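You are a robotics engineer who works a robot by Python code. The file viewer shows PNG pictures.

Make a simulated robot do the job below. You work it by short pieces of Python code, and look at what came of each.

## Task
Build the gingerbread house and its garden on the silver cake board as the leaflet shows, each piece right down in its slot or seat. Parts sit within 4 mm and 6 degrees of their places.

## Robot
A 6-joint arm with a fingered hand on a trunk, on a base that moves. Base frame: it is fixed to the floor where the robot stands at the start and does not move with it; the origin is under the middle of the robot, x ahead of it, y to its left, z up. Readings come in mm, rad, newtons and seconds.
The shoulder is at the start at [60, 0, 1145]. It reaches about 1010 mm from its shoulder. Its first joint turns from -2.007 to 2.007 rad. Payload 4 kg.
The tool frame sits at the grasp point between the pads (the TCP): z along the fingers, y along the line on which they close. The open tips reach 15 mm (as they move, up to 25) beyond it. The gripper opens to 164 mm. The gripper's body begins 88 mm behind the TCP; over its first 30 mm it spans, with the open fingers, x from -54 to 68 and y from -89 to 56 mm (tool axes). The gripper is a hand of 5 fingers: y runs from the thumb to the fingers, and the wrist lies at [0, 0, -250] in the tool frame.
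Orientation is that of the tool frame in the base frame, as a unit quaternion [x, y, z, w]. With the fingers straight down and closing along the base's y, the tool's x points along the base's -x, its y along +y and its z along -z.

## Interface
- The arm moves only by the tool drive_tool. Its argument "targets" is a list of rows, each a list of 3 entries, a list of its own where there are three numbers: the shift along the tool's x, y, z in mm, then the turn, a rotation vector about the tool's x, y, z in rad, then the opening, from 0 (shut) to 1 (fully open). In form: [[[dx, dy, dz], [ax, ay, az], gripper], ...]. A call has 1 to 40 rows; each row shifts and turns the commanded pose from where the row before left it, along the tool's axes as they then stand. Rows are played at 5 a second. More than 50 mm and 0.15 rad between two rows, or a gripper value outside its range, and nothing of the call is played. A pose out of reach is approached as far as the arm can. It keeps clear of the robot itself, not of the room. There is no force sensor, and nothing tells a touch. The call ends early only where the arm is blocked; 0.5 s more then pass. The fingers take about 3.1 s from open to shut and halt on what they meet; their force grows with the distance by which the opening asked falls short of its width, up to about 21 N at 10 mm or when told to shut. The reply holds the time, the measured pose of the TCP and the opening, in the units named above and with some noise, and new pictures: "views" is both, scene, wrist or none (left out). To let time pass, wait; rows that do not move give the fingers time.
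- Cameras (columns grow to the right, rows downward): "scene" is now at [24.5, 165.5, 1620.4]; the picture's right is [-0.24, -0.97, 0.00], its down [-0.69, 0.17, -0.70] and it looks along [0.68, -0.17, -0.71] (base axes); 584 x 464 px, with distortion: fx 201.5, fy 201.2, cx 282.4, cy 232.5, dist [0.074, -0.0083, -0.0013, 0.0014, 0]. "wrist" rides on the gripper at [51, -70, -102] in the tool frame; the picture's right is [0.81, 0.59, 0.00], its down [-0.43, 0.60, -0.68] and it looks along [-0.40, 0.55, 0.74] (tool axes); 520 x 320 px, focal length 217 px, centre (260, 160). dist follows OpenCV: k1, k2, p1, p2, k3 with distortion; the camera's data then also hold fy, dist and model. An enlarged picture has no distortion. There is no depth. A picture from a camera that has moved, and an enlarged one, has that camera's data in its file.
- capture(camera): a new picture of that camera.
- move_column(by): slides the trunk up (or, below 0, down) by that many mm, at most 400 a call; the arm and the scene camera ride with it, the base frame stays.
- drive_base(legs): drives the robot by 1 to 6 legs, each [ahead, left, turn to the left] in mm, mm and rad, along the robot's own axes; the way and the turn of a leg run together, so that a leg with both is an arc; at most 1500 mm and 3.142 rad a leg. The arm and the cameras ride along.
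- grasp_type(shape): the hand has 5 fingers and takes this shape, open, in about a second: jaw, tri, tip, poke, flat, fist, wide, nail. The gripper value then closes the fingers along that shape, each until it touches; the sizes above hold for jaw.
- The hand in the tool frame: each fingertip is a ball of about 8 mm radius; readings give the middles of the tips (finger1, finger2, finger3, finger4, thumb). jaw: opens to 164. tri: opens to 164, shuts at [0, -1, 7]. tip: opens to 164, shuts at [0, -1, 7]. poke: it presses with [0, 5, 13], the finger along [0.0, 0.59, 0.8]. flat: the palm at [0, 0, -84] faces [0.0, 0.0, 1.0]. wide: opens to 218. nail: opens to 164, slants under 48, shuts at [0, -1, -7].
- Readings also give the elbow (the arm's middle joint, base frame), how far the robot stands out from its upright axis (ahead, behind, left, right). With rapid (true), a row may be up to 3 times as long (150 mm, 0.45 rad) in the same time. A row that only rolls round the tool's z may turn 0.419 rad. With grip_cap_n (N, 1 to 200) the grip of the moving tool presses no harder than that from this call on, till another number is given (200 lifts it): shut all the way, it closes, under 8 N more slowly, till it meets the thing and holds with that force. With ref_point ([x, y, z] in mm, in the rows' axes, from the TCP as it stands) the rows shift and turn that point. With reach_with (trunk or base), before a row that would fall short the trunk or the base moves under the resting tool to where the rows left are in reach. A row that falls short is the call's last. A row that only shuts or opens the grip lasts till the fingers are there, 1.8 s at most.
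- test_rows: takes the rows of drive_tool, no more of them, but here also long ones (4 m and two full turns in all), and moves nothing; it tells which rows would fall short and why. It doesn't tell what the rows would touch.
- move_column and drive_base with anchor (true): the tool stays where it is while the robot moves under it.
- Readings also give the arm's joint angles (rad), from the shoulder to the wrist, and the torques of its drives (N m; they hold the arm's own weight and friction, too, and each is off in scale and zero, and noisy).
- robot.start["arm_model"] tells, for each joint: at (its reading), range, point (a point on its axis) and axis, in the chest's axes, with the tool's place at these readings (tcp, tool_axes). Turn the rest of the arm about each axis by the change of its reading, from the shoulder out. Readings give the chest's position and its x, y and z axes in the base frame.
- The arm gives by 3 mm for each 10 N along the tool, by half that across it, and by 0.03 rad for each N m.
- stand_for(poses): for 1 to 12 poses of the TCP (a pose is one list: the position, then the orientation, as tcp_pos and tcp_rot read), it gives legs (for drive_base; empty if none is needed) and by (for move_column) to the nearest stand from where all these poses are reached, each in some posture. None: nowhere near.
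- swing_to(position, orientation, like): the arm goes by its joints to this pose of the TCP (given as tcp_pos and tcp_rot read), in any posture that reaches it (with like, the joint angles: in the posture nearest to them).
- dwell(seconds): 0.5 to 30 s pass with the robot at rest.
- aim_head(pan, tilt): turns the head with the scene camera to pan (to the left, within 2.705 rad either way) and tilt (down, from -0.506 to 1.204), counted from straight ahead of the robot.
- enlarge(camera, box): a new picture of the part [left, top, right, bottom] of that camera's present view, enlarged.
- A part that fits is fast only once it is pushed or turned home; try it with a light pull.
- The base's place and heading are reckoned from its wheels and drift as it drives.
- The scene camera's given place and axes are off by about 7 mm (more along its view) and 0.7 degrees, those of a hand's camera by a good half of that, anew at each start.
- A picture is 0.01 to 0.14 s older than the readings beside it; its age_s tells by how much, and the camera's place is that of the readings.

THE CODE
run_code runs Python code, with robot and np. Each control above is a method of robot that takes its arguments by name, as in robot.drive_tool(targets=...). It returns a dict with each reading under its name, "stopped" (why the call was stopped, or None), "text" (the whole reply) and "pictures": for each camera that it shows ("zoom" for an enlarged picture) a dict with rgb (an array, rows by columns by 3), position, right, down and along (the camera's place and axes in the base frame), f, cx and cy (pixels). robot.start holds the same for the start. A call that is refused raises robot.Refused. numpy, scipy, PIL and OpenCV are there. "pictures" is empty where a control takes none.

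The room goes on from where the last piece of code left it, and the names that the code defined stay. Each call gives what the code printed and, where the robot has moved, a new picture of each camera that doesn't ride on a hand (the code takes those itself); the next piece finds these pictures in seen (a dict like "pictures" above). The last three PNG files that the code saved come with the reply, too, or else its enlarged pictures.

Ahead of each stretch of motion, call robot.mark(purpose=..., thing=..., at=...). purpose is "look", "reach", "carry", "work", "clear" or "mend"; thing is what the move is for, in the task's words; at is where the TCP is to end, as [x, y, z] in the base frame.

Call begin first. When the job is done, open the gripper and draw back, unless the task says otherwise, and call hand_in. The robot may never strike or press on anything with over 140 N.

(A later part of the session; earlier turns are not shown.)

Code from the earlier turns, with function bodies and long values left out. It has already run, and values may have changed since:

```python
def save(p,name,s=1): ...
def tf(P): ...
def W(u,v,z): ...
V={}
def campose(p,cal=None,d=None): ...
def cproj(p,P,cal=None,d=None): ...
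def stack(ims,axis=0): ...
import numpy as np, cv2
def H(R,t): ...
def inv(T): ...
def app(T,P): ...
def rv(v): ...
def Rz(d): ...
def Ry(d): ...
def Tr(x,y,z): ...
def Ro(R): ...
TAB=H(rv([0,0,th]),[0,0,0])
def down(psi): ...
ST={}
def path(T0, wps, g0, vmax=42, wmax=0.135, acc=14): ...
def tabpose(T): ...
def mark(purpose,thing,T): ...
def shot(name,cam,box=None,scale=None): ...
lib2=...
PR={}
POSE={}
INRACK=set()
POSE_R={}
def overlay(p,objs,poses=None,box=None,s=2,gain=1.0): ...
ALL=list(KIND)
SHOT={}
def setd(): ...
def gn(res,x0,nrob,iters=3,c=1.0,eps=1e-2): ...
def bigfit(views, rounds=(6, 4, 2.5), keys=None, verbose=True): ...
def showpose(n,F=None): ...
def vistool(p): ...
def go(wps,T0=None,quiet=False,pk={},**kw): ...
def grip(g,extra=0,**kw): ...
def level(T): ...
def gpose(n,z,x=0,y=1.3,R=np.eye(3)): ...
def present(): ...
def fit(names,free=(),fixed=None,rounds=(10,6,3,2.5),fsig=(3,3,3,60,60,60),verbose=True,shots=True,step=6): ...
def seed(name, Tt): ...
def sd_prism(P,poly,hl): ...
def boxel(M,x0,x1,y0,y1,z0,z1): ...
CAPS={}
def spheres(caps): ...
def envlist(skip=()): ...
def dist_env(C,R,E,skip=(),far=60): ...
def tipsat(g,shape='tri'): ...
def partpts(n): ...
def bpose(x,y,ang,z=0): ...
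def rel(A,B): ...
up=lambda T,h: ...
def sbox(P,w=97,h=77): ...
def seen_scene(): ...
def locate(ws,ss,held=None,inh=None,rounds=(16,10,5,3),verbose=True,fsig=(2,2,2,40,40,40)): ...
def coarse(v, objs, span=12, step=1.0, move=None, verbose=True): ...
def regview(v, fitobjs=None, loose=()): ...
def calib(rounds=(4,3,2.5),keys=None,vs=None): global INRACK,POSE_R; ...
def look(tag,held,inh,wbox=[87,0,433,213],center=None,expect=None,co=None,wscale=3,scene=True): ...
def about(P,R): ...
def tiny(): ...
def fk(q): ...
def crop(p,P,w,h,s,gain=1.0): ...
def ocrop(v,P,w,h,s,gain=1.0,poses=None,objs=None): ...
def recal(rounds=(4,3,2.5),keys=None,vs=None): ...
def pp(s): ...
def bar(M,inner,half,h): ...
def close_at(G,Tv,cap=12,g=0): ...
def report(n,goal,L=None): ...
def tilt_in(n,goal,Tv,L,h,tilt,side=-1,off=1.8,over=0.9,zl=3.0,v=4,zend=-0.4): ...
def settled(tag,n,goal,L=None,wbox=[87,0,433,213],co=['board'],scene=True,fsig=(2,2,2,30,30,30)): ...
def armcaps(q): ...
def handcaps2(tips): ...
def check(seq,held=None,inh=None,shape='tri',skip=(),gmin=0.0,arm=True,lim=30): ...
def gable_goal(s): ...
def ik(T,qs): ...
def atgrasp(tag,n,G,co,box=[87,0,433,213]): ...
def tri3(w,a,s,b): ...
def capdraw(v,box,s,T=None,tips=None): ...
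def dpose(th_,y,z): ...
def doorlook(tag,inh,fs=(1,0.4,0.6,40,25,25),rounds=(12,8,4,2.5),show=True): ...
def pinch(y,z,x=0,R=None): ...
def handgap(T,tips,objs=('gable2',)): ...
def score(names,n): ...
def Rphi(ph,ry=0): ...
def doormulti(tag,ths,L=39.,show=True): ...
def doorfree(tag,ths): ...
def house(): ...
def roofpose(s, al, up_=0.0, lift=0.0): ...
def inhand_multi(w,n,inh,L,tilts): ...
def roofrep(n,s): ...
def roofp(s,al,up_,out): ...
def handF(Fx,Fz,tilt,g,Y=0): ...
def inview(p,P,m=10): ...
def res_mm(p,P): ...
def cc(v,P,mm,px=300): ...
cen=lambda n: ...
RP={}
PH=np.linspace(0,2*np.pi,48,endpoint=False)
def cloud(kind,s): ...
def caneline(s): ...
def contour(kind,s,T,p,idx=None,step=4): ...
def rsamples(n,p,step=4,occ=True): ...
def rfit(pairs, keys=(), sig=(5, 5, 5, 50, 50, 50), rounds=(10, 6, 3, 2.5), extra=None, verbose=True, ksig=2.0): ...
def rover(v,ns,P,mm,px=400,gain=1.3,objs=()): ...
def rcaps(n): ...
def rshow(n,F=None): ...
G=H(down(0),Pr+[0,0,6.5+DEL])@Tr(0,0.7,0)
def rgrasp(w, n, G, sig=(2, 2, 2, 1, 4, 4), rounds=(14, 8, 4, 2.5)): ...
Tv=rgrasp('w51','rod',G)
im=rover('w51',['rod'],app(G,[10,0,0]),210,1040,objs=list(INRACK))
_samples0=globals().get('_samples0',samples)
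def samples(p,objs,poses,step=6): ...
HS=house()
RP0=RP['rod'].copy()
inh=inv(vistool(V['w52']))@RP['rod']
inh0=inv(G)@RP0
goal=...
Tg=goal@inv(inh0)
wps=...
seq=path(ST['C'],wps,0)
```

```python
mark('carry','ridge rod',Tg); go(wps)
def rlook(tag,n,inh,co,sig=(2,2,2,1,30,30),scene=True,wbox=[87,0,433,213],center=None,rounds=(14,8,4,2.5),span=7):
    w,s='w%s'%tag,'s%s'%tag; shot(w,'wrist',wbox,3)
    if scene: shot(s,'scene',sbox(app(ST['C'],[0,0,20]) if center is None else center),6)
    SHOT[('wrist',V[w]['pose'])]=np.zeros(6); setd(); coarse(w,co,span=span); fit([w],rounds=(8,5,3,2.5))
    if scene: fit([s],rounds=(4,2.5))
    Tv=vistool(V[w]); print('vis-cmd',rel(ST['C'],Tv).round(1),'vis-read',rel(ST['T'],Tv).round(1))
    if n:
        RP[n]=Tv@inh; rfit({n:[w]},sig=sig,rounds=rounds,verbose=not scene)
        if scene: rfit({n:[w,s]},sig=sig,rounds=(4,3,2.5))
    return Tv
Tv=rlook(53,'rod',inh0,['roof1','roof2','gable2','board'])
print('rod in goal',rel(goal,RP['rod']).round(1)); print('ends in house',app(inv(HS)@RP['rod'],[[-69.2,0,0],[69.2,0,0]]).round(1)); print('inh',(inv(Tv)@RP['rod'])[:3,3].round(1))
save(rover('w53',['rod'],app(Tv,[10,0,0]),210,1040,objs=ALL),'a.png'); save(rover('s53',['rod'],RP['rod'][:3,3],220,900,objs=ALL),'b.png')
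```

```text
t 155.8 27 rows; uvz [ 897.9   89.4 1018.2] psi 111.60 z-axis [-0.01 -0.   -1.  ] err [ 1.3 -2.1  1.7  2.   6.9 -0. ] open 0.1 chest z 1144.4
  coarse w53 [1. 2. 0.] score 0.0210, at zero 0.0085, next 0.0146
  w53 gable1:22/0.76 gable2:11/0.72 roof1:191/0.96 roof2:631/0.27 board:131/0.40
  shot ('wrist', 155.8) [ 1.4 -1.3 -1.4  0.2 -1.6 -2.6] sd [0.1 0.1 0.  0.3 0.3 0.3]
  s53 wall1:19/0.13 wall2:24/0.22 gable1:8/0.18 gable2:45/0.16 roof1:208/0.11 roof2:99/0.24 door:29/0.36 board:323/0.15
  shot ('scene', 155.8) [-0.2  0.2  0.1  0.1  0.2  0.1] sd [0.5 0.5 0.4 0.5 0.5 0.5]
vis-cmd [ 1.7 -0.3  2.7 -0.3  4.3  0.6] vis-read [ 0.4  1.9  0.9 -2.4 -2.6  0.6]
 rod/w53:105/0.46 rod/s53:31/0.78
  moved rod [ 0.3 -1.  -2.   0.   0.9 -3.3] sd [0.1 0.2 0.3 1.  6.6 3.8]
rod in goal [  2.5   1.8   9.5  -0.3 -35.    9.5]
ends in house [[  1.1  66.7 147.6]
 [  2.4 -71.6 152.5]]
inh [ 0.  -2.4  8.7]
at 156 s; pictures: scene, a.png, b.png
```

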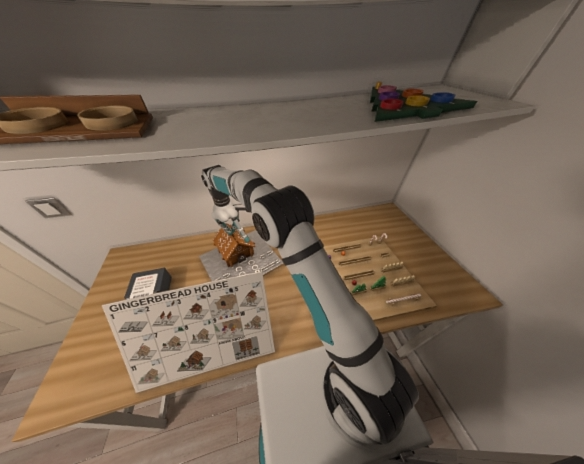

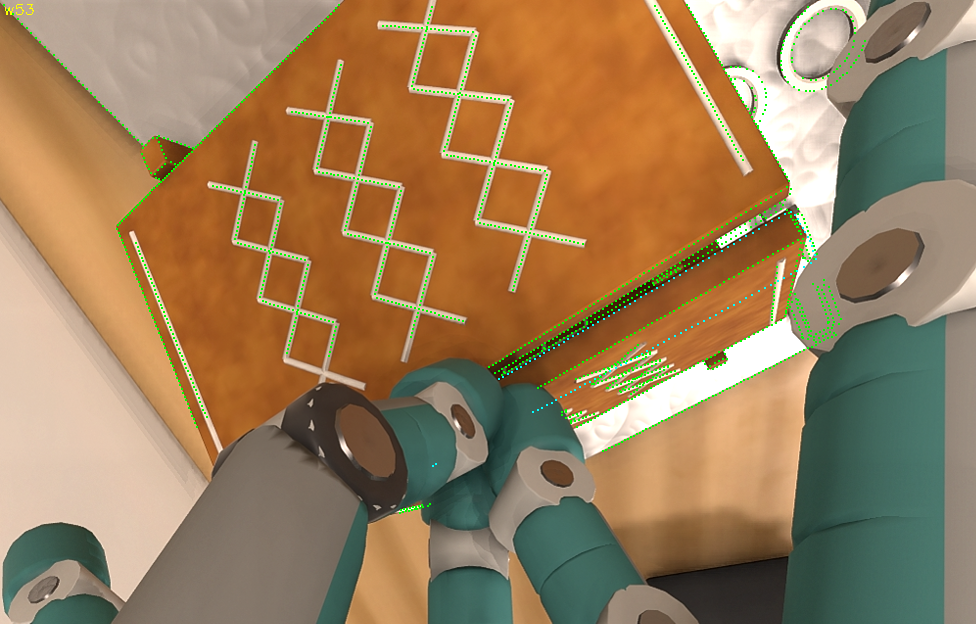

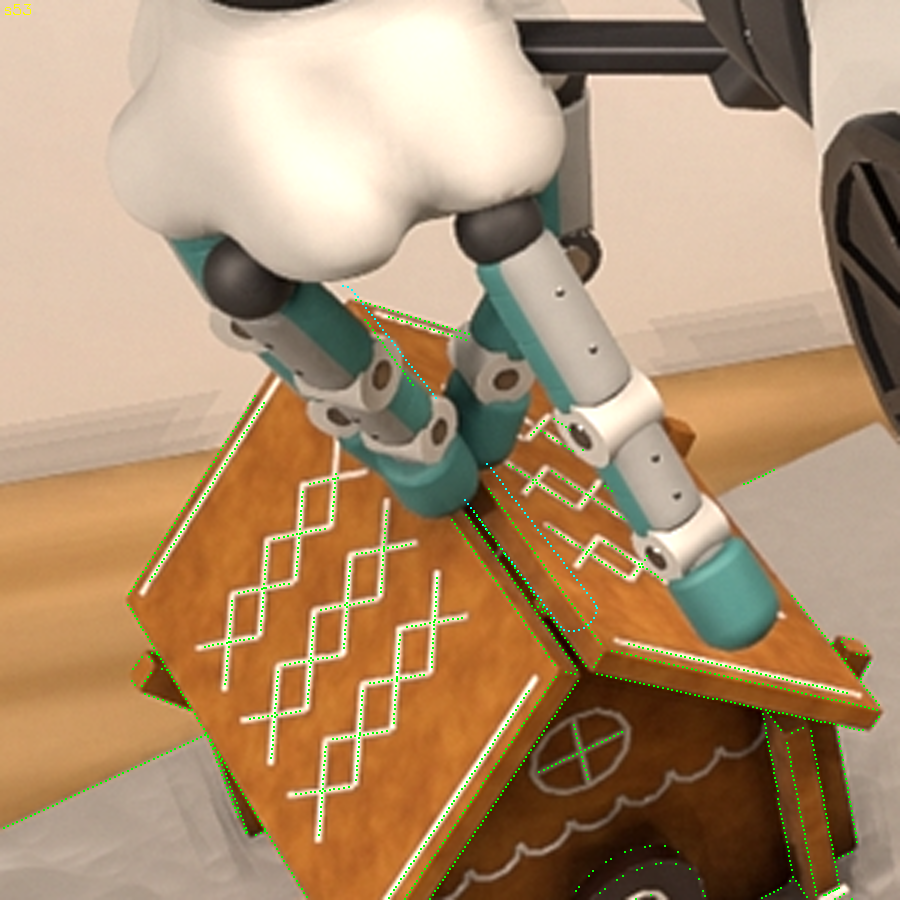

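```python
RP['rod']=RP0.copy()
shot('s53r','scene',sbox(RP['rod'][:3,3]),6); fit(['s53r','s53'],verbose=False)
rfit({'rod':['s53r']},sig=(5,3,1,1,10,30),rounds=(6,4,3,2.5)); rshow('rod')
save(rover('s53r',['rod'],RP['rod'][:3,3],220,1000,objs=list(INRACK)),'a.png')
# fingertips, closed empty and on the rod
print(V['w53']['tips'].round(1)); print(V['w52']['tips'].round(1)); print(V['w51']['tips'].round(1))
save(stack([crop(V[v],app(vistool(V[v]),[0,0,5]),300,300,1.8,1.3) for v in('w52','w53')],1),'b.png')
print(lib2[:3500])
```

```text
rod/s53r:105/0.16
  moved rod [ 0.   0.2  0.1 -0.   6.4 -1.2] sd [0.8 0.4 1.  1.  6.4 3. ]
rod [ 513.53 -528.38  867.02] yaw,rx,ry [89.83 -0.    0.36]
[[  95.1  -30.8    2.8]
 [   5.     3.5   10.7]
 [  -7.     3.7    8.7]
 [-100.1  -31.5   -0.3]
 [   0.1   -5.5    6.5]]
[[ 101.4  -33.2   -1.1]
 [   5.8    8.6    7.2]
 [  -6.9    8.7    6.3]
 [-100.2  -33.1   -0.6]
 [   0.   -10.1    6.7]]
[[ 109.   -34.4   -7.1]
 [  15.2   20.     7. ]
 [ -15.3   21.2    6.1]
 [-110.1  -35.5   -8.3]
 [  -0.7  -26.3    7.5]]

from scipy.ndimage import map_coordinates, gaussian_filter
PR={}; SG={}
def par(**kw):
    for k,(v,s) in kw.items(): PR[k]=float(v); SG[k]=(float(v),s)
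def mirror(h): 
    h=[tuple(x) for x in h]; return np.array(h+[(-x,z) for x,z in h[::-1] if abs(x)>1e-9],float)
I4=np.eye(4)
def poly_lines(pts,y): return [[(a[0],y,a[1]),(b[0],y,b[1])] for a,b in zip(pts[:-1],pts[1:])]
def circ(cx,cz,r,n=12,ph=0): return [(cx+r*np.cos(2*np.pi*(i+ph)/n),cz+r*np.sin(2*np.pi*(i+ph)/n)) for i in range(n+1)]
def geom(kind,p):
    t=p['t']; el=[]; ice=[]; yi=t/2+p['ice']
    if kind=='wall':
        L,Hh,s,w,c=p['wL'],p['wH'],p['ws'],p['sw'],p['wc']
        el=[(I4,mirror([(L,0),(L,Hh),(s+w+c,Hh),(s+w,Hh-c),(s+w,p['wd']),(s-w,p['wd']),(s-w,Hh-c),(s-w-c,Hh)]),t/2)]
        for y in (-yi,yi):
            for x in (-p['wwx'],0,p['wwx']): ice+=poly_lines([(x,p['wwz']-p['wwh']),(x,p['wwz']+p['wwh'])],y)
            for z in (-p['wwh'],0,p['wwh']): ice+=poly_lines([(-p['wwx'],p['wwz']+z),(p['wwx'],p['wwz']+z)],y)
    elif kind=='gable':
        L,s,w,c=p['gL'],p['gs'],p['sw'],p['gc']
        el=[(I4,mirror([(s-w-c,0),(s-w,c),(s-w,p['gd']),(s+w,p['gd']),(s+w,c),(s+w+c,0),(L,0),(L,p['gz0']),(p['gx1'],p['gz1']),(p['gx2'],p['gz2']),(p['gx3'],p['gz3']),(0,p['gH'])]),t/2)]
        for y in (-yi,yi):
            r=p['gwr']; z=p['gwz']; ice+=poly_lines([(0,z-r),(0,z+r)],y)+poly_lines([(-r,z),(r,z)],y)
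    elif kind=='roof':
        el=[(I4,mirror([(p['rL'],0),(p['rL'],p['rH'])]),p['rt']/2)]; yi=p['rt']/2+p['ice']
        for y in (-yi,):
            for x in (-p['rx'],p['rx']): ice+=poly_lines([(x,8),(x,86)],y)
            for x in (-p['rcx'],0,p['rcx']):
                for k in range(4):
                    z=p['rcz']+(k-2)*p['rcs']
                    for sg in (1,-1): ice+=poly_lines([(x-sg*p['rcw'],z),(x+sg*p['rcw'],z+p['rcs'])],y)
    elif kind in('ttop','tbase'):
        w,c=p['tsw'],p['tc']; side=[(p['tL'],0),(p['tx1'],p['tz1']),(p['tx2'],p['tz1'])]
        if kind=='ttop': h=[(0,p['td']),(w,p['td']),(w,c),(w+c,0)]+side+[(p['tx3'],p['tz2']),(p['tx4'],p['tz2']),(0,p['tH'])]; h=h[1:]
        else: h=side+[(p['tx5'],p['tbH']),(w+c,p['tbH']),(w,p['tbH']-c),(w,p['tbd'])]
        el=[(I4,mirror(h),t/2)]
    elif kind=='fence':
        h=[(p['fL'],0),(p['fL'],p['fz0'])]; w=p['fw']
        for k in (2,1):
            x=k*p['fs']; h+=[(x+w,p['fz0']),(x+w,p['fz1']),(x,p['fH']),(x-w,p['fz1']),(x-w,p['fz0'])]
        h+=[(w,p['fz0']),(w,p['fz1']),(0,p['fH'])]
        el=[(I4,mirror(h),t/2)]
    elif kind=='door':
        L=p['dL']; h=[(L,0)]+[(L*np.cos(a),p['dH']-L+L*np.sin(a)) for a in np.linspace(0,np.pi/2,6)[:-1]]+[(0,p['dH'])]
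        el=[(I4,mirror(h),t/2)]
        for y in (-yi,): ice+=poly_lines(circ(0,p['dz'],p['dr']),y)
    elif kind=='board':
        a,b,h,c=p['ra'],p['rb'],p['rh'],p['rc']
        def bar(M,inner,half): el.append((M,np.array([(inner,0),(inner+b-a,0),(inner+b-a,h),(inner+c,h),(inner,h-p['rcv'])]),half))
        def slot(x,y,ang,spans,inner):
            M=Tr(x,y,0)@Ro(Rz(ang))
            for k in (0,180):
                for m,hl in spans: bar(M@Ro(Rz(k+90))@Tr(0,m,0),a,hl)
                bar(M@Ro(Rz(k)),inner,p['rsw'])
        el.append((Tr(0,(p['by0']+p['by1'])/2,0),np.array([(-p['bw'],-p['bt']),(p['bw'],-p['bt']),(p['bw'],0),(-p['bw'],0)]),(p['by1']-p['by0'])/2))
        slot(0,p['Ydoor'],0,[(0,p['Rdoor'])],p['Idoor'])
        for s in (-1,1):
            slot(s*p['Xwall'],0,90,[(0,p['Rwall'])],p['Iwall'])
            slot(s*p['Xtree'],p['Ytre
at 156 s; pictures: a.png, b.png
```

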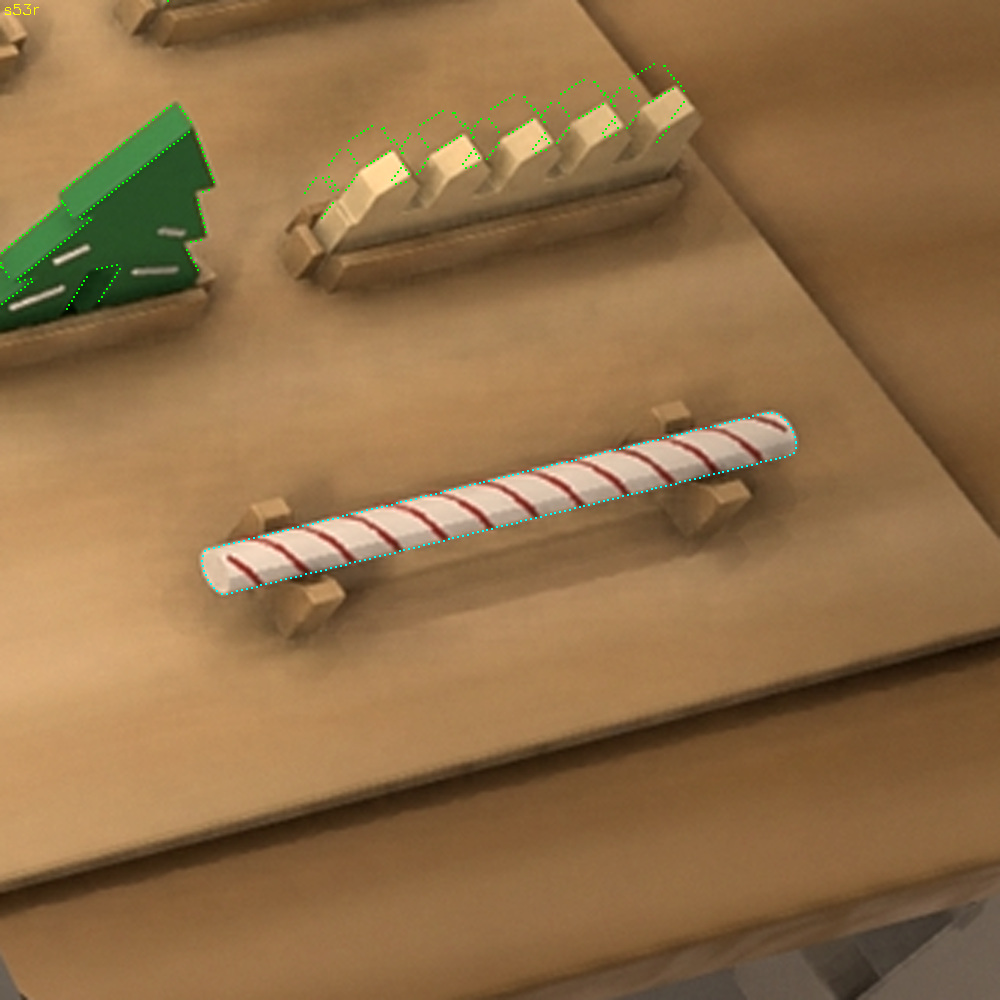

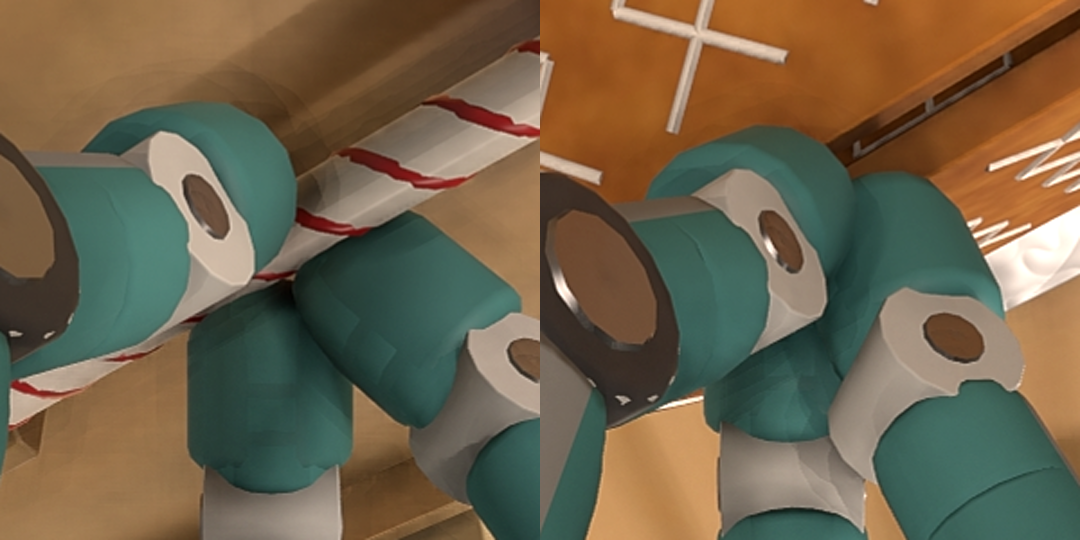

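```python
def tipover(v,s=2.2,ids=(1,2,4)):
    p=V[v]; Tt=vistool(p); P=app(Tt,[0,0,5]); u0,v0=cproj(p,P)[0]; w=260; l,t=int(u0-w/2),int(v0-w/2)
    im=cv2.resize(np.clip(p['rgb'][t:t+w,l:l+w]*1.5,0,255).astype(np.uint8),None,fx=s,fy=s,interpolation=cv2.INTER_CUBIC); R,o=campose(p)
    for i in ids:
        C=app(Tt,p['tips'][i]); d=C-o; d/=np.linalg.norm(d); a=np.cross(d,[0,0,1.]); a/=np.linalg.norm(a); b=np.cross(d,a)
        for x in cproj(p,np.r_[[C],C+8*(np.cos(PH)[:,None]*a+np.sin(PH)[:,None]*b)]): cv2.circle(im,(int((x[0]-l)*s),int((x[1]-t)*s)),1,(255,255,0),-1)
    return im
save(stack([tipover('w51'),tipover('w52')],1),'a.png')
for v in V:
    if v.startswith('w') and 'tips' in V[v] and abs(V[v]['tips'][4][1])<14: print(v,V[v]['tips'][[1,2,4]].round(1).tolist())
```

```text
w5 [[6.1, 8.8, 6.2], [-7.1, 8.6, 5.7], [0.3, -8.9, 5.5]]
w6 [[7.0, 8.7, 6.4], [-7.1, 8.6, 5.7], [0.3, -8.9, 5.5]]
w7 [[6.8, 8.7, 5.9], [-5.7, 9.2, 6.4], [0.3, -8.9, 5.5]]
w8 [[6.1, 7.8, 5.7], [-6.0, 9.6, 5.4], [0.3, -8.9, 5.5]]
w9 [[7.4, 9.3, 6.3], [-5.8, 9.5, 5.8], [0.3, -8.9, 5.5]]
w10 [[7.4, 9.3, 6.3], [-6.4, 7.7, 5.5], [0.3, -8.9, 5.5]]
w13 [[6.8, 7.6, 5.9], [-6.2, 7.1, 7.0], [0.7, -10.0, 5.8]]
w14 [[5.3, 8.2, 7.5], [-6.2, 7.1, 7.0], [-0.2, -9.7, 7.6]]
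w17 [[6.4, 8.0, 7.0], [-5.6, 8.3, 6.4], [-0.7, -10.1, 5.6]]
w18 [[6.7, 7.7, 6.1], [-5.6, 8.3, 6.4], [-0.7, -10.1, 5.6]]
w19 [[6.7, 7.7, 6.1], [-5.6, 8.3, 6.4], [-0.7, -10.1, 5.6]]
w20 [[6.7, 7.7, 6.1], [-5.6, 8.3, 6.4], [-0.7, -10.1, 5.6]]
w23 [[7.5, 7.7, 7.3], [-6.2, 7.8, 6.4], [0.2, -10.1, 6.2]]
w24 [[7.5, 7.7, 7.3], [-6.2, 7.8, 6.4], [-0.1, -10.4, 6.9]]
w25 [[7.5, 7.7, 7.3], [-6.3, 8.3, 7.0], [-0.1, -10.4, 6.9]]
w26 [[7.5, 7.7, 7.3], [-5.6, 8.2, 6.4], [0.5, -9.8, 5.4]]
w29 [[7.7, 9.0, 8.3], [-6.5, 9.0, 7.0], [-0.3, -9.8, 7.1]]
w30 [[5.7, 8.7, 7.3], [-7.9, 9.0, 7.2], [-0.4, -9.7, 6.1]]
w30z [[5.7, 8.7, 7.3], [-7.9, 9.0, 7.2], [-0.4, -9.7, 6.1]]
w31 [[6.7, 8.1, 6.5], [-6.8, 8.8, 7.2], [0.3, -10.2, 6.9]]
w31z [[6.7, 8.1, 6.5], [-6.8, 8.8, 7.2], [0.3, -10.2, 6.9]]
w32 [[5.6, 8.0, 7.1], [-6.8, 8.8, 7.2], [0.3, -10.2, 6.9]]
w32z [[5.6, 8.0, 7.1], [-6.8, 8.8, 7.2], [0.3, -10.2, 6.9]]
w33 [[6.0, 8.6, 7.1], [-6.8, 8.8, 7.2], [-0.2, -9.4, 6.1]]
w33z [[6.0, 8.6, 7.1], [-6.8, 8.8, 7.2], [-0.2, -9.4, 6.1]]
w34 [[6.3, 7.4, 7.0], [-6.8, 8.8, 7.2], [0.2, -10.0, 7.1]]
w34z [[6.3, 7.4, 7.0], [-6.8, 8.8, 7.2], [0.2, -10.0, 7.1]]
w35 [[5.7, 8.5, 6.8], [-6.8, 8.8, 7.2], [0.2, -10.0, 7.1]]
w35z [[5.7, 8.5, 6.8], [-6.8, 8.8, 7.2], [0.2, -10.0, 7.1]]
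w36 [[5.7, 9.2, 7.0], [-6.8, 8.8, 7.2], [0.2, -10.0, 7.1]]
w36z [[5.7, 9.2, 7.0], [-6.8, 8.8, 7.2], [0.2, -10.0, 7.1]]
w37 [[6.7, 11.3, 7.2], [-9.3, 10.4, 7.0], [0.6, -11.7, 6.6]]
w37z [[6.7, 11.3, 7.2], [-9.3, 10.4, 7.0], [0.6, -11.7, 6.6]]
w41 [[6.1, 8.4, 7.0], [-6.0, 8.1, 7.0], [0.2, -9.8, 5.6]]
w42 [[6.1, 8.4, 7.0], [-6.0, 8.1, 7.0], [0.2, -9.8, 5.6]]
w45 [[6.3, 6.9, 7.5], [-5.8, 7.9, 5.6], [-0.5, -9.1, 7.1]]
w46 [[6.3, 6.9, 7.5], [-5.8, 7.9, 5.6], [-0.5, -9.1, 7.1]]
w47 [[6.3, 6.9, 7.5], [-5.8, 7.9, 5.6], [-0.5, -9.1, 7.1]]
w48 [[6.3, 6.9, 7.5], [-5.8, 7.9, 5.6], [-0.5, -9.1, 7.1]]
w52 [[5.8, 8.6, 7.2], [-6.9, 8.7, 6.3], [0.0, -10.1, 6.7]]
w53 [[5.0, 3.5, 10.7], [-7.0, 3.7, 8.7], [0.1, -5.5, 6.5]]
at 156 s; pictures: a.png
```

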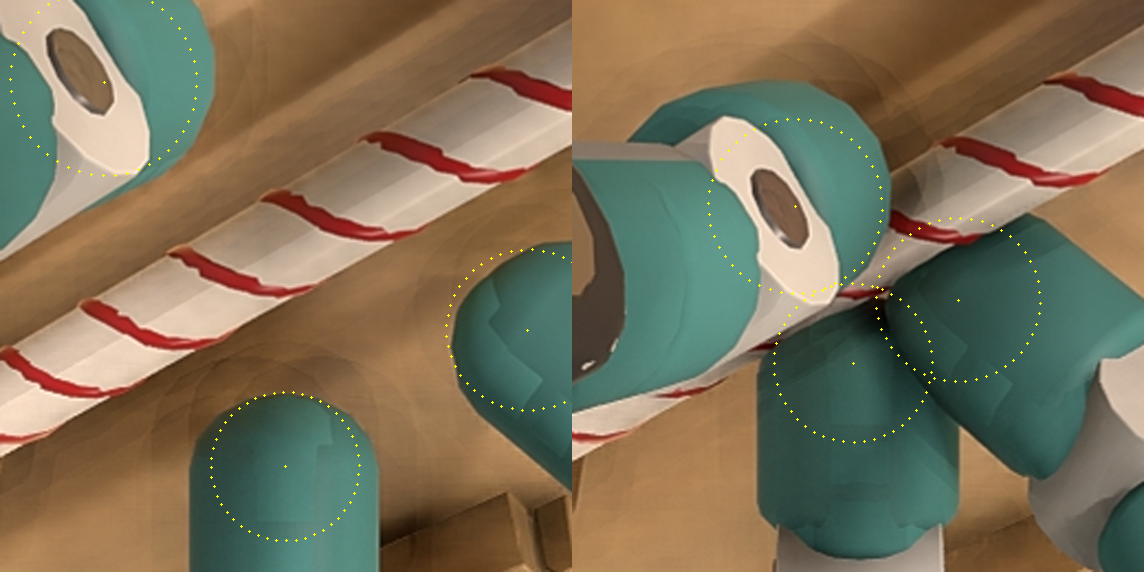

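```python
RP['rod']=TAB@Tr(513.6,-528.4,867)@Ro(Rz(89.9)); rcaps('rod')
POSE['fence2']=TAB@Tr(-6.5,0,0)@inv(TAB)@POSE['fence2']; coarse('s53r',['fence2'],span=4,move='fence2'); fit(['s53r'],free=['fence2'],shots=False,fsig=(3,3,.3,10,3,10),rounds=(4,3,2.5)); POSE_R['fence2']=POSE['fence2'].copy(); showpose('fence2')
G=H(down(0),RP['rod'][:3,3]+[0,0,5.0])@Tr(0,0.7,0)
Gc=G@Tr(0,-2.3,-1.8)   # the arm landed 2.5 mm long and 1.8 mm low here last time
wps=[dict(T=H(down(100),W(840,-30,1026)),r=90,g=0.15),dict(T=H(down(20),W(570,-450,1000)),r=130,g=0.22),dict(T=up(Gc,45),r=30),dict(T=Gc,v=14)]
seq=path(Tv,wps,0); check(seq,skip=('rod',))
```

```text
coarse s53r [4. 3. 2.] score 0.0151, at zero 0.0128, next 0.0149
  s53r fence2:18/0.30 tb2:23/0.30 tt2:48/0.21 fence1:45/0.27
  moved fence2 [0.9 1.2 0.  2.5 0.  2.1] sd [0.5 0.4 0.3 9.3 3.  5.9]
fence2 [ 589.89 -578.46  851.86] yaw,rx,ry [-90.22   0.15  -0.01]
hand 24 rows: f3tip/roof2 5@0, f2tip/roof2 10@1, f2mid/roof2 25@2, f2tip/tt2 20@17, f2mid/tt2 17@18, f2prox/tt2 17@22, f2tip/rack 8@23
arm 24 rows: shelf2 20@2
joint 24 rows: j6 0.21@0
at 156 s; pictures: none, as the robot has not moved
```

```python
POSE['fence2']=TAB@Tr(583.5,-579.5,POSE['fence1'][2,3])@Ro(Rz(-90)); POSE_R['fence2']=POSE['fence2'].copy()
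fit(['s53r'],free=['fence2'],shots=False,fsig=(3,3,.1,5,1,5),rounds=(4,3,2.5)); POSE_R['fence2']=POSE['fence2'].copy(); showpose('fence2'); showpose('fence1')
mark('mend','ridge rod',G); go(wps,T0=Tv)
shot('w54','wrist',[87,0,433,213],3); SHOT[('wrist',V['w54']['pose'])]=np.zeros(6); setd()
Tv=rgrasp('w54','rod',G)
save(stack([rover('w54',['rod'],app(G,[10,0,0]),210,900,objs=list(INRACK)),rover('s53r',['rod'],POSE['fence2'][:3,3],150,600,objs=list(INRACK))]),'a.png')
```

```text
s53r fence2:39/0.25 tb2:23/0.30 tt2:48/0.21 fence1:45/0.27
  moved fence2 [-0.8  0.  -0.   0.5 -0.   0. ] sd [0.3 0.2 0.1 4.9 1.  3.5]
fence2 [ 583.5  -578.67  849.84] yaw,rx,ry [-90.     0.03  -0.  ]
fence1 [ 653.36 -578.53  849.85] yaw,rx,ry [-89.84   0.03   0.02]
t 161.7 24 rows; uvz [ 512.9 -529.6  873.2] psi -0.04 z-axis [ 0.  0. -1.] err [-1.2  0.9  0.6 -4.4  0.9  0.6] open 35.7 chest z 1144.3
 rod/w54:297/0.12
  moved rod [-1.5  0.4 -0.3 -0.   2.3  2.2] sd [0.1 0.3 0.4 1.  3.2 2.2]
grasp offset [ 0.8  1.  -0.7 -7.2 -0.2  0.2]
at 162 s; pictures: scene, a.png
```

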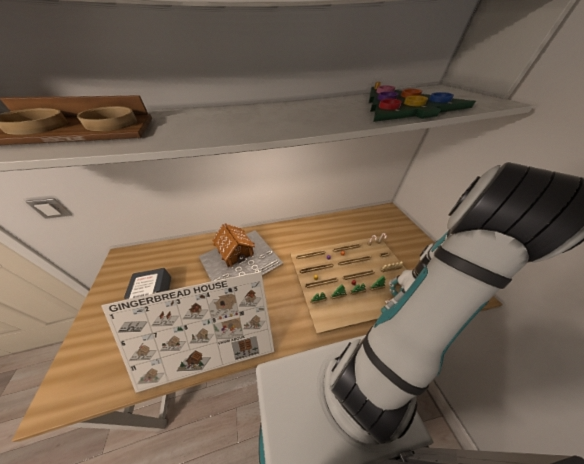

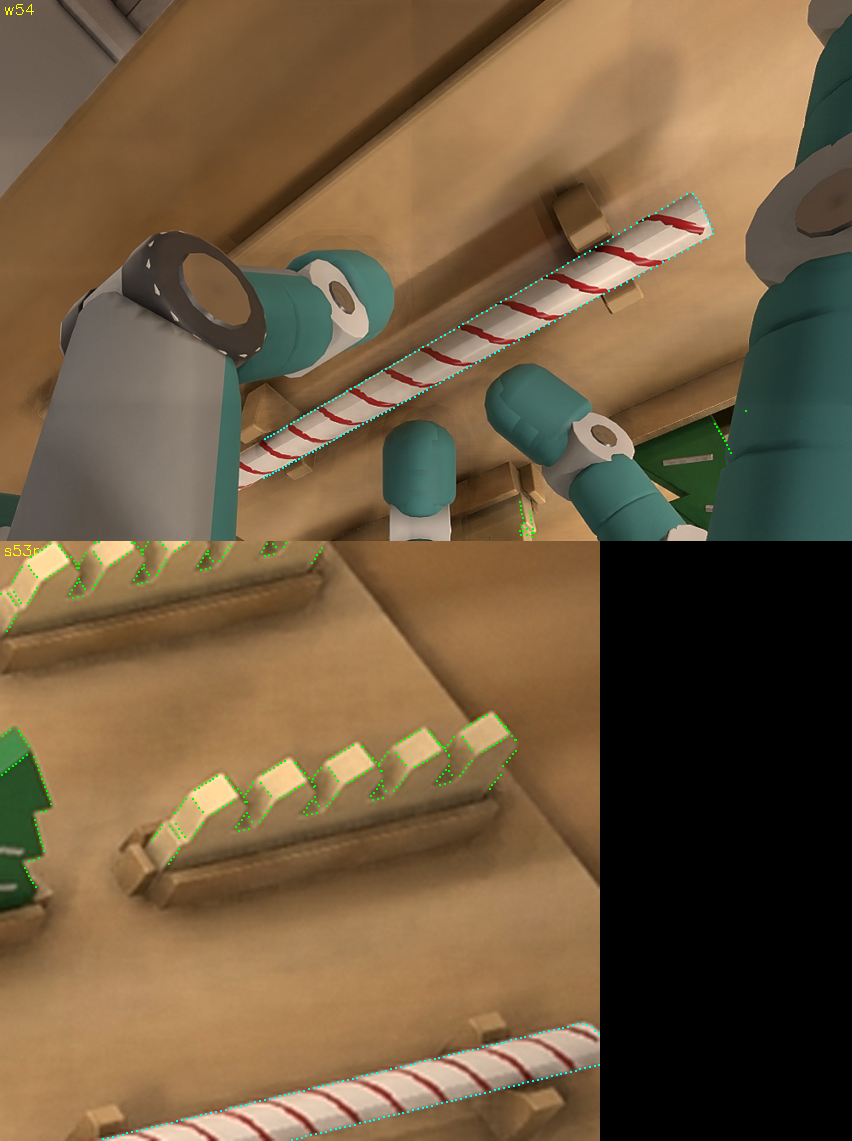

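```python
close_at(G,Tv,cap=5)
shot('w55','wrist',[87,0,433,213],3); seed('w55',G)
RP0=RP['rod'].copy(); rfit({'rod':['w55']},sig=(2,2,2,1,30,30),rounds=(14,8,4,2.5)); inh=inv(vistool(V['w55']))@RP['rod']
print('in hand: centre',inh[:3,3].round(2),'axis',inh[:3,0].round(4))
mark('carry','ridge rod',Tg); go([dict(T=up(G,20),v=8)])
shot('w56','wrist',[87,0,433,213],3); seed('w56',ST['C']); RP['rod']=vistool(V['w56'])@inh
rfit({'rod':['w56']},sig=(2,2,2,1,30,30),rounds=(20,14,8,4,2.5)); inh=inv(vistool(V['w56']))@RP['rod']
print('in hand: centre',inh[:3,3].round(2),'axis',inh[:3,0].round(4),ST['tips'].round(1).tolist())
save(stack([rover(v,['rod'] if v=='w56' else [],app(vistool(V[v]),[10,0,0]),210,900) for v in('w55','w56')]),'a.png')
```

```text
t 164.5 open 8.6 tips [[7.7, 11.3, 7.1], [-7.9, 11.6, 7.0], [-0.3, -11.5, 6.1]] 
 rod/w55:219/0.18
  moved rod [  0.1   0.5   1.3  -0.   17.  -13.2] sd [ 0.1  0.5  0.6  1.  14.3 10.3]
in hand: centre [ 0.11 -1.23  3.67] axis [1.   0.01 0.02]
t 165.6 3 rows; uvz [ 512.7 -529.3  893. ] psi -0.04 z-axis [-0.01  0.   -1.  ] err [-0.9 -1.6 -1.   5.6  0.6  0.6] open 8.5 chest z 1144.3
 rod/w56:214/0.22
  moved rod [ 0.7 -1.3 -2.8 -0.   3.  17.7] sd [ 0.1  0.5  0.7  1.  14.8 10.5]
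in hand: centre [0.77 0.09 6.49] axis [ 1.   -0.    0.02] [[92.1, -29.5, 2.9], [8.2, 11.2, 7.0], [-7.9, 11.6, 7.0], [-97.2, -31.7, 2.1], [-0.3, -11.5, 6.1]]
at 166 s; pictures: scene, a.png
```

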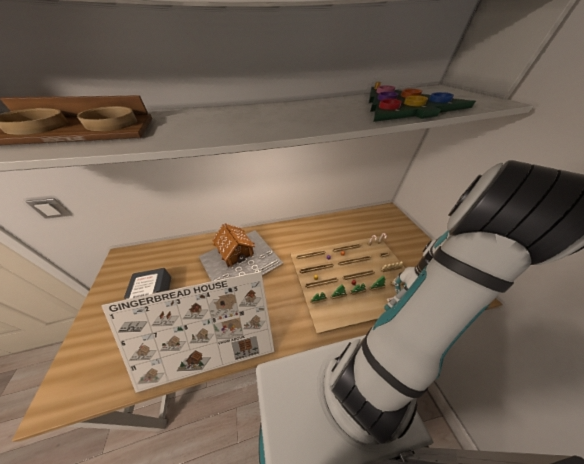

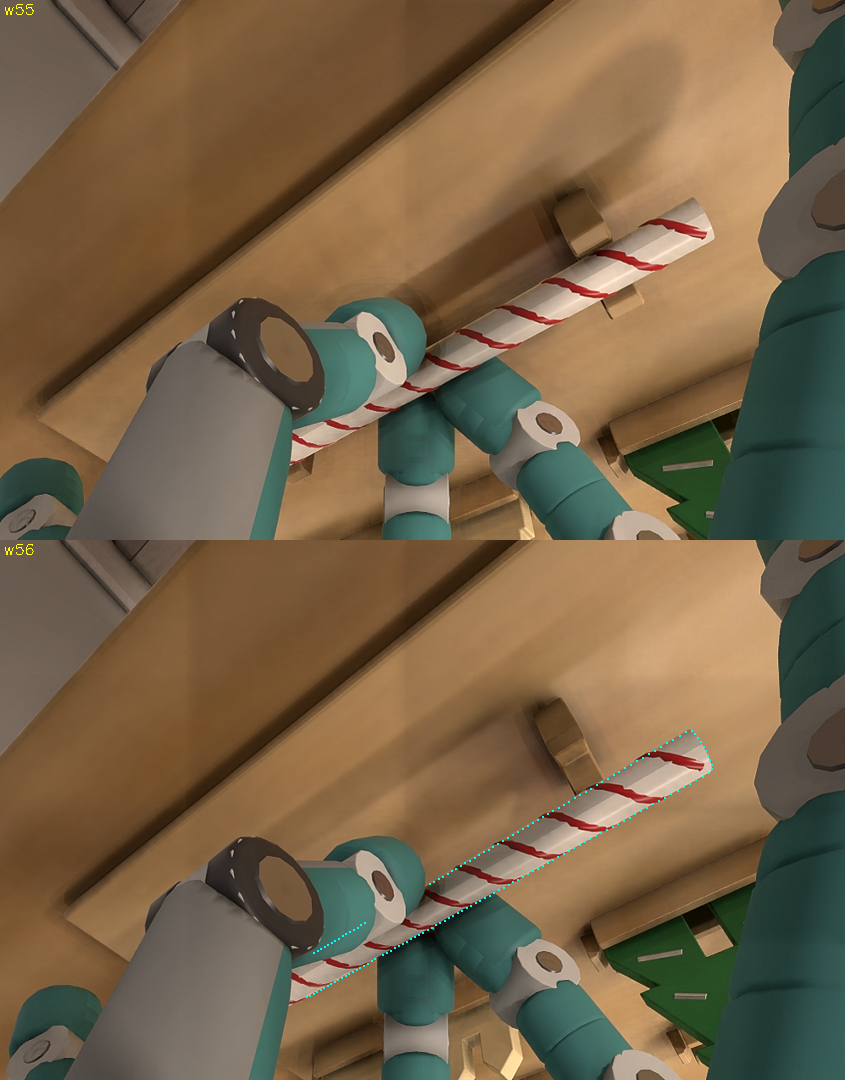

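```python
shot('w57','wrist',[87,0,433,213],3); seed('w57',ST['C'])
def rodin(v):
    Tt=vistool(V[v]); RP['rod']=Tt@H(inh[:3,:3],[0.5,0,6.0])
    def ex(po,s):
        X=inv(Tt)@po['rod']; return np.array([X[1,3]/0.02,X[1,0]/0.004])
    rfit({'rod':[v]},sig=(2,2,2,1,30,30),rounds=(10,6,3,2.5),extra=ex,verbose=False); X=inv(Tt)@RP['rod']; print(v,'centre',X[:3,3].round(2),'axis mrad',(X[:3,0]*1e3).round(0)); return X
for v in ('w55','w56','w57'): X=rodin(v)
save(stack([crop(V[v],app(vistool(V[v]),[25,0,5]),520,260,2,1.3) for v in('w55','w56','w57')]),'a.png')
```

```text
w55 centre [ 0.25 -0.    5.35] axis mrad [1000.   -0.   -3.]
w56 centre [0.78 0.   6.36] axis mrad [1000.   -0.   23.]
w57 centre [0.78 0.   6.36] axis mrad [1000.   -0.   23.]
at 166 s; pictures: a.png
```

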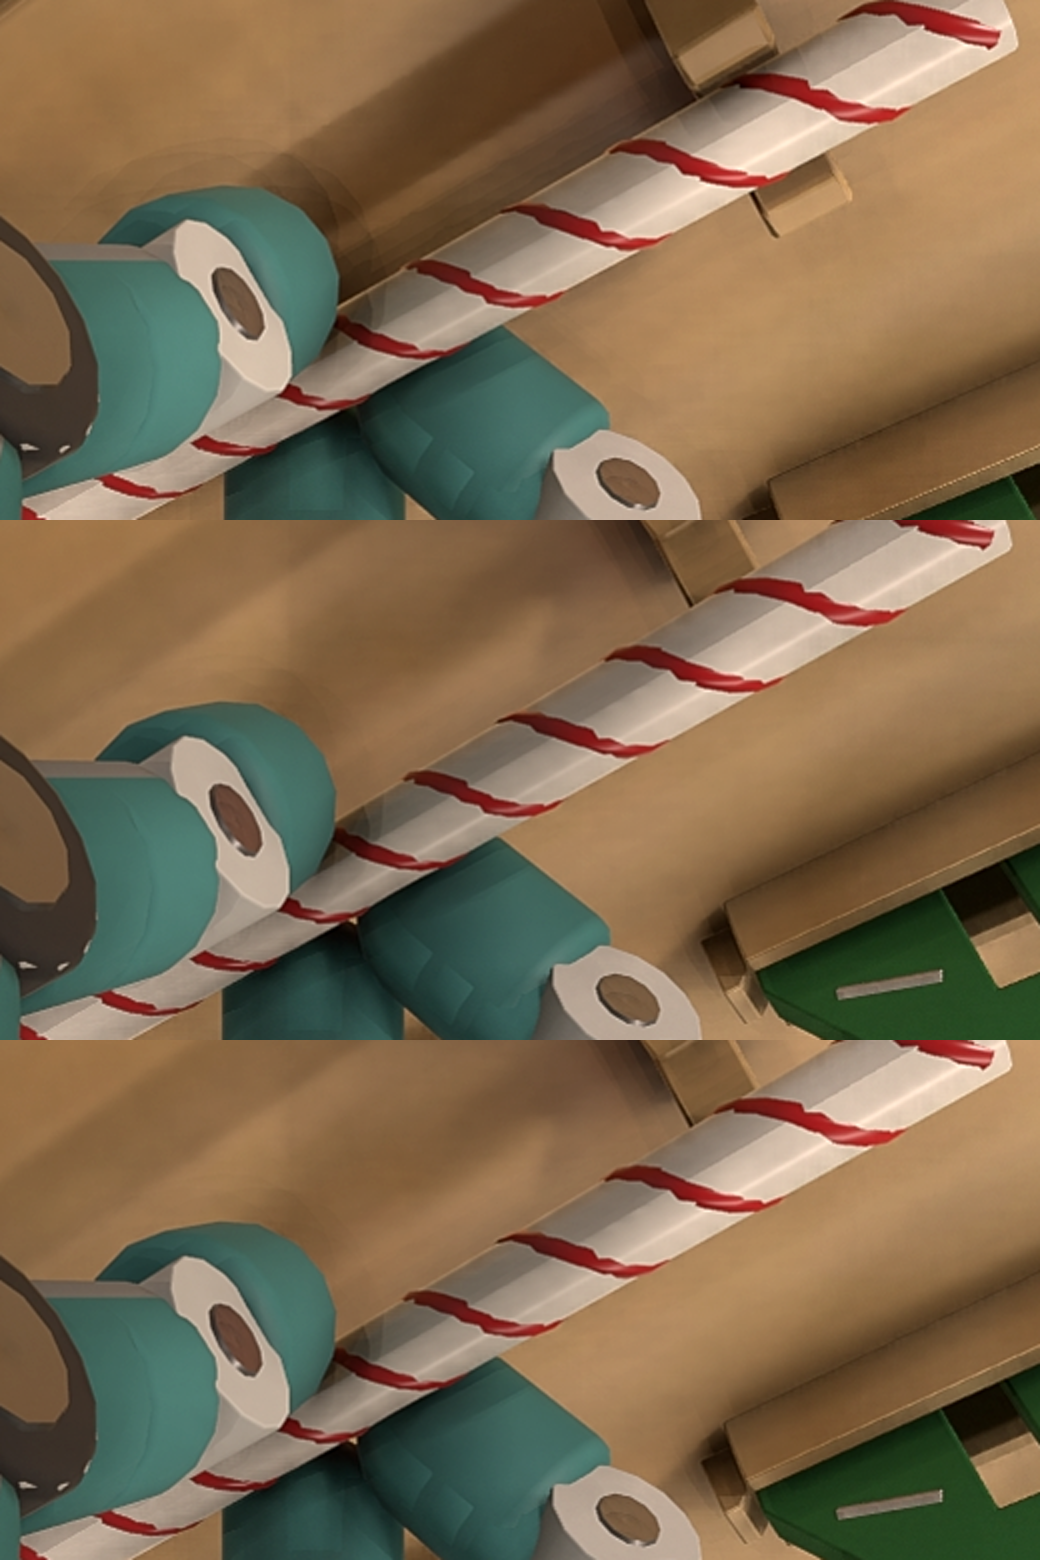

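```python
inh=X.copy(); inh0=H(inh0[:3,:3],[0.8,0,6.4]); inh0[:3,:3]=Ry(-0.6)@inh0[:3,:3] if inh0[0,0]>0 else inh0[:3,:3]
Tg=goal@inv(inh0); print(tabpose(Tg))
Tc=up(Tg,12)@Tr(-1.7,0.3,-2)
wps=[dict(T=H(down(3),W(520,-515,985)),r=60,v=30),dict(T=H(down(95),W(820,-80,1024)),r=120),dict(T=Tc,v=25)]
seq=path(ST['C'],wps,0); check(seq,held='rod',inh=inh0)
mark('carry','ridge rod',Tg); go(wps)
Tv=rlook(58,None,None,['roof1','roof2','gable2','board'])
X=rodin('w58'); rfit({'rod':['w58','s58']},sig=(1,1,1,1,20,20),rounds=(4,3,2.5))
print('rod in goal',rel(goal,RP['rod']).round(1)); print('ends in house',app(inv(HS)@RP['rod'],[[-69.2,0,0],[69.2,0,0]]).round(1)); print('inh',(inv(Tv)@RP['rod'])[:3,3].round(1))
save(rover('w58',['rod'],app(Tv,[10,0,0]),210,1040,objs=ALL),'a.png'); save(rover('s58',['rod'],RP['rod'][:3,3],220,900,objs=ALL),'b.png')
```

```text
uvz [ 900.1   91.6 1005.4] psi 111.60 z-axis [-0.01 -0.   -1.  ]
hand 25 rows: f2tip/roof2 9@22, f3tip/roof2 7@23, thtip/roof2 6@24
arm 25 rows: shelf2 21@20, shelf 24@23
joint 25 rows: j6 0.15@24
part 25 rows: roof2 9@23
t 171.7 25 rows; uvz [ 899.7   91.5 1018. ] psi 111.49 z-axis [-0.01 -0.01 -1.  ] err [ 2.1 -0.2  1.4  2.2  2.8  1.9] open 7.3 chest z 1144.4
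  coarse w58 [ 0.  0. -1.] score 0.0202, at zero 0.0173, next 0.0158
  w58 gable1:22/0.66 gable2:10/0.80 roof1:142/1.06 roof2:597/0.22 board:168/0.29
  shot ('wrist', 171.7) [ 1.2  0.8 -0.7  0.7 -2.5 -1.4] sd [0.  0.1 0.  0.3 0.2 0.3]
  s58 wall1:21/0.14 wall2:24/0.25 gable1:8/0.21 gable2:47/0.17 roof1:203/0.11 roof2:103/0.19 door:31/0.40 board:309/0.16
  shot ('scene', 171.7) [-0.3  0.2  0.1  0.1  0.2  0.1] sd [0.5 0.5 0.4 0.5 0.5 0.5]
vis-cmd [2.3 0.8 1.5 1.9 1.6 3.2] vis-read [ 0.3  1.   0.1 -0.3 -1.1  1.4]
w58 centre [ 0.59 -0.    7.31] axis mrad [1000.   -3.    3.]
 rod/w58:208/0.31 rod/s58:58/0.27
  moved rod [-0.4  1.2  1.7 -0.  -5.4  1. ] sd [0.1 0.1 0.2 1.  3.5 2.3]
rod in goal [  0.    0.1  13.3   2.1 -14.8   2.3]
ends in house [[ -0.1  69.2 152.8]
 [  0.3 -69.2 154.8]]
inh [ 0.2 -1.2  5.6]
at 172 s; pictures: scene, a.png, b.png
```

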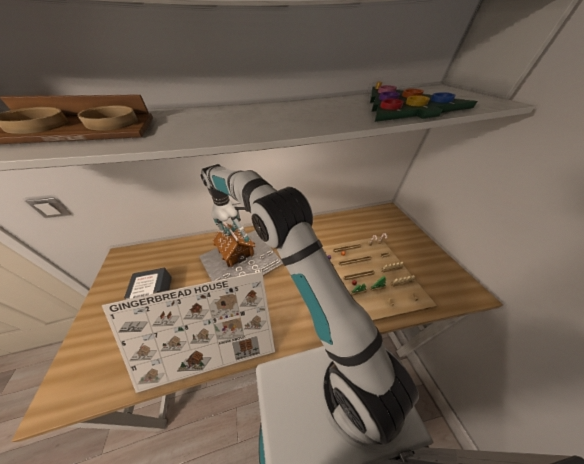

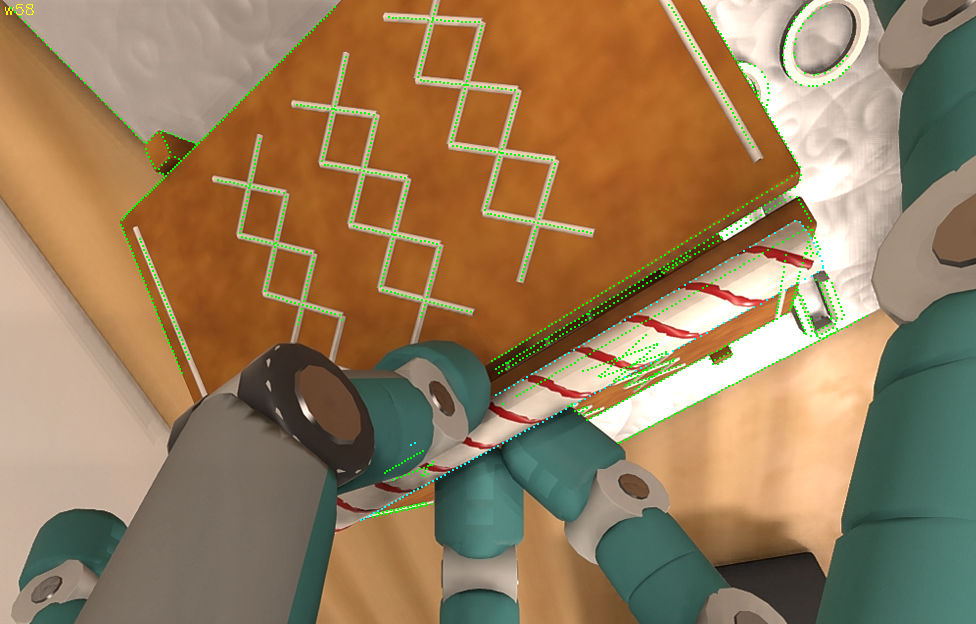

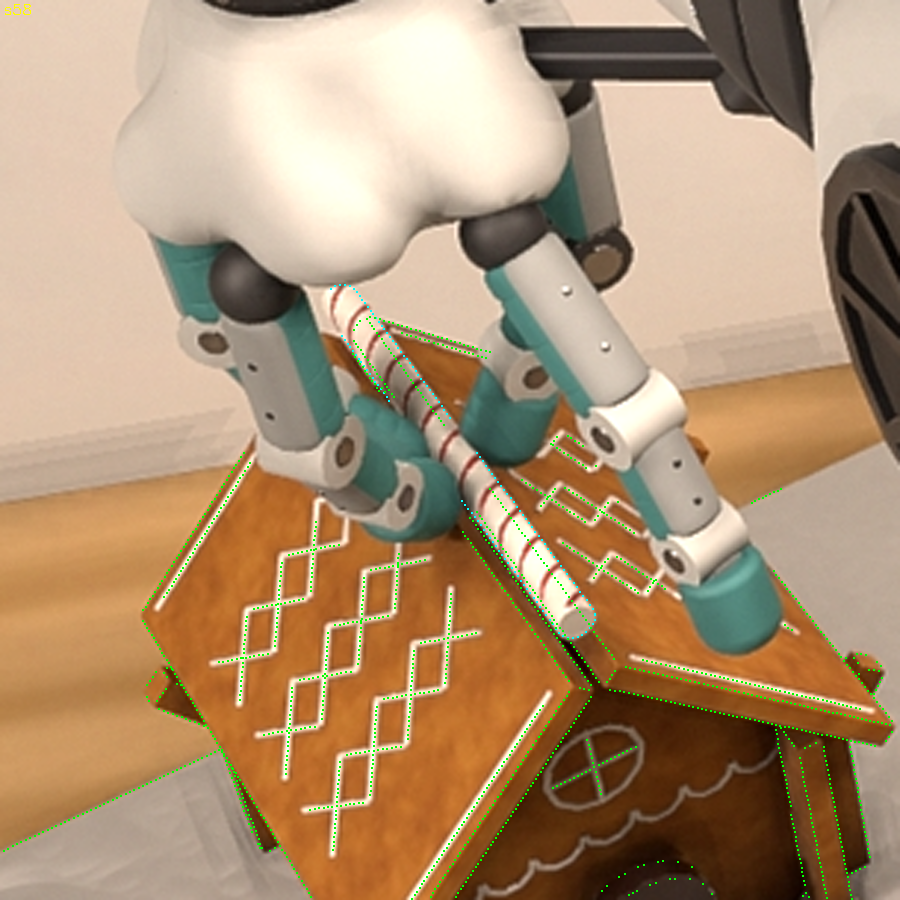

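```python
E=[e for e in envlist() if e[0] in('roof1','roof2')]
print(ST['tips'].round(1).tolist())
Tl=about(Tv[:3,3],rv(HS[:3,0]*0.010))@Tv
print('ends',app(inv(HS)@Tl@inv(Tv)@RP['rod'],[[-69.2,0,0],[69.2,0,0]]).round(1).tolist())
for dz in (0,3,4,5,6,7,8):
    d,w=dist_env(app(up(Tl,-dz),ST['tips'][[1,2,4]]),np.full(3,8.),E,skip=list(CAPS)); print(dz,d.round(1),handgap(up(Tl,-dz),ST['tips'],('roof1','roof2')))
for n in ('roof1','roof2'):
    print(n,app(inv(HS)@POSE[n],[[0,y,PR['rH']] for y in(-PR['rt']/2,PR['rt']/2)]).round(1).tolist())
```

```text
[[92.1, -29.5, 2.9], [8.0, 9.6, 7.5], [-8.4, 10.2, 6.7], [-92.5, -29.9, 3.2], [0.1, -11.0, 6.7]]
ends [[-0.1, 69.2, 153.5], [0.3, -69.2, 154.1]]
0 [4.7 5.6 4.2] ('thtip', np.float64(3.7))
3 [2.  2.9 1.4] ('thtip', np.float64(0.9))
4 [1.1 2.1 0.5] ('thtip', np.float64(0.0))
5 [ 0.3  1.3 -0.4] ('thtip', np.float64(-0.9))
6 [-0.5  0.5 -1.2] ('thtip', np.float64(-1.7))
7 [-1.2 -0.2 -2. ] ('thtip', np.float64(-2.5))
8 [-1.9 -0.9 -2.7] ('thtip', np.float64(-3.2))
roof1 [[-5.7, 0.4, 140.2], [-0.9, 0.4, 135.4]]
roof2 [[5.9, -0.6, 141.2], [1.0, -0.6, 136.3]]
at 172 s; pictures: none, as the robot has not moved
```

```python
Te=up(Tl,-5.3)
go([dict(T=Te,v=3)],T0=Tv)
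mark('clear','ridge rod',Te); grip(0.09); 
shot('w59','wrist',[87,0,433,213],3); shot('s59','scene',sbox(app(ST['C'],[0,0,20])),6)
SHOT[('wrist',V['w59']['pose'])]=np.zeros(6); setd(); coarse('w59',['roof1','roof2','gable2','board'],span=6); fit(['w59'],rounds=(8,5,3,2.5)); fit(['s59'],rounds=(4,2.5)); Tv=vistool(V['w59'])
RP['rod']=goal@Tr(0,0,1.2); rfit({'rod':['w59','s59']},sig=(3,2,3,1,20,20),rounds=(10,6,4,2.5))
print('ends in house',app(inv(HS)@RP['rod'],[[-69.2,0,0],[69.2,0,0]]).round(1))
save(rover('w59',['rod'],app(Tv,[10,0,0]),210,1040,objs=ALL),'a.png'); save(rover('s59',['rod'],RP['rod'][:3,3],220,900,objs=ALL),'b.png')
```

```text
t 172.5 2 rows; uvz [ 898.9   91.8 1012.9] psi 111.38 z-axis [-0. -0. -1.] err [ 0.3 -0.5 -0.3  0.7  2.9  0.5] open 7.3 chest z 1144.4
t 173.8 open 13.1 tips [[9.2, 12.6, 7.5], [-10.0, 13.8, 6.6], [-0.3, -14.1, 7.2]] 
  coarse w59 [0. 2. 0.] score 0.0217, at zero 0.0101, next 0.0171
  w59 gable1:22/0.72 gable2:8/0.88 roof1:123/1.33 roof2:592/0.19 board:209/0.29
  shot ('wrist', 173.8) [-0.1 -0.4 -1.8  3.2 -0.1 -2.5] sd [0.  0.1 0.  0.3 0.2 0.2]
  s59 wall1:19/0.11 wall2:23/0.22 gable1:8/0.24 gable2:45/0.15 roof1:189/0.10 roof2:105/0.35 door:28/0.48 board:338/0.16
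  shot ('scene', 173.8) [-0.1  0.   0.1 -0.   0.1  0.4] sd [0.5 0.5 0.4 0.6 0.5 0.5]
 rod/w59:185/0.77 rod/s59:62/0.14
  moved rod [ 0.6  0.2  0.9  0.  17.1  3.2] sd [0.1 0.1 0.1 1.  3.4 2. ]
ends in house [[ -0.1  68.6 143.7]
 [  0.4 -69.8 141.4]]
at 174 s; pictures: scene, a.png, b.png
```

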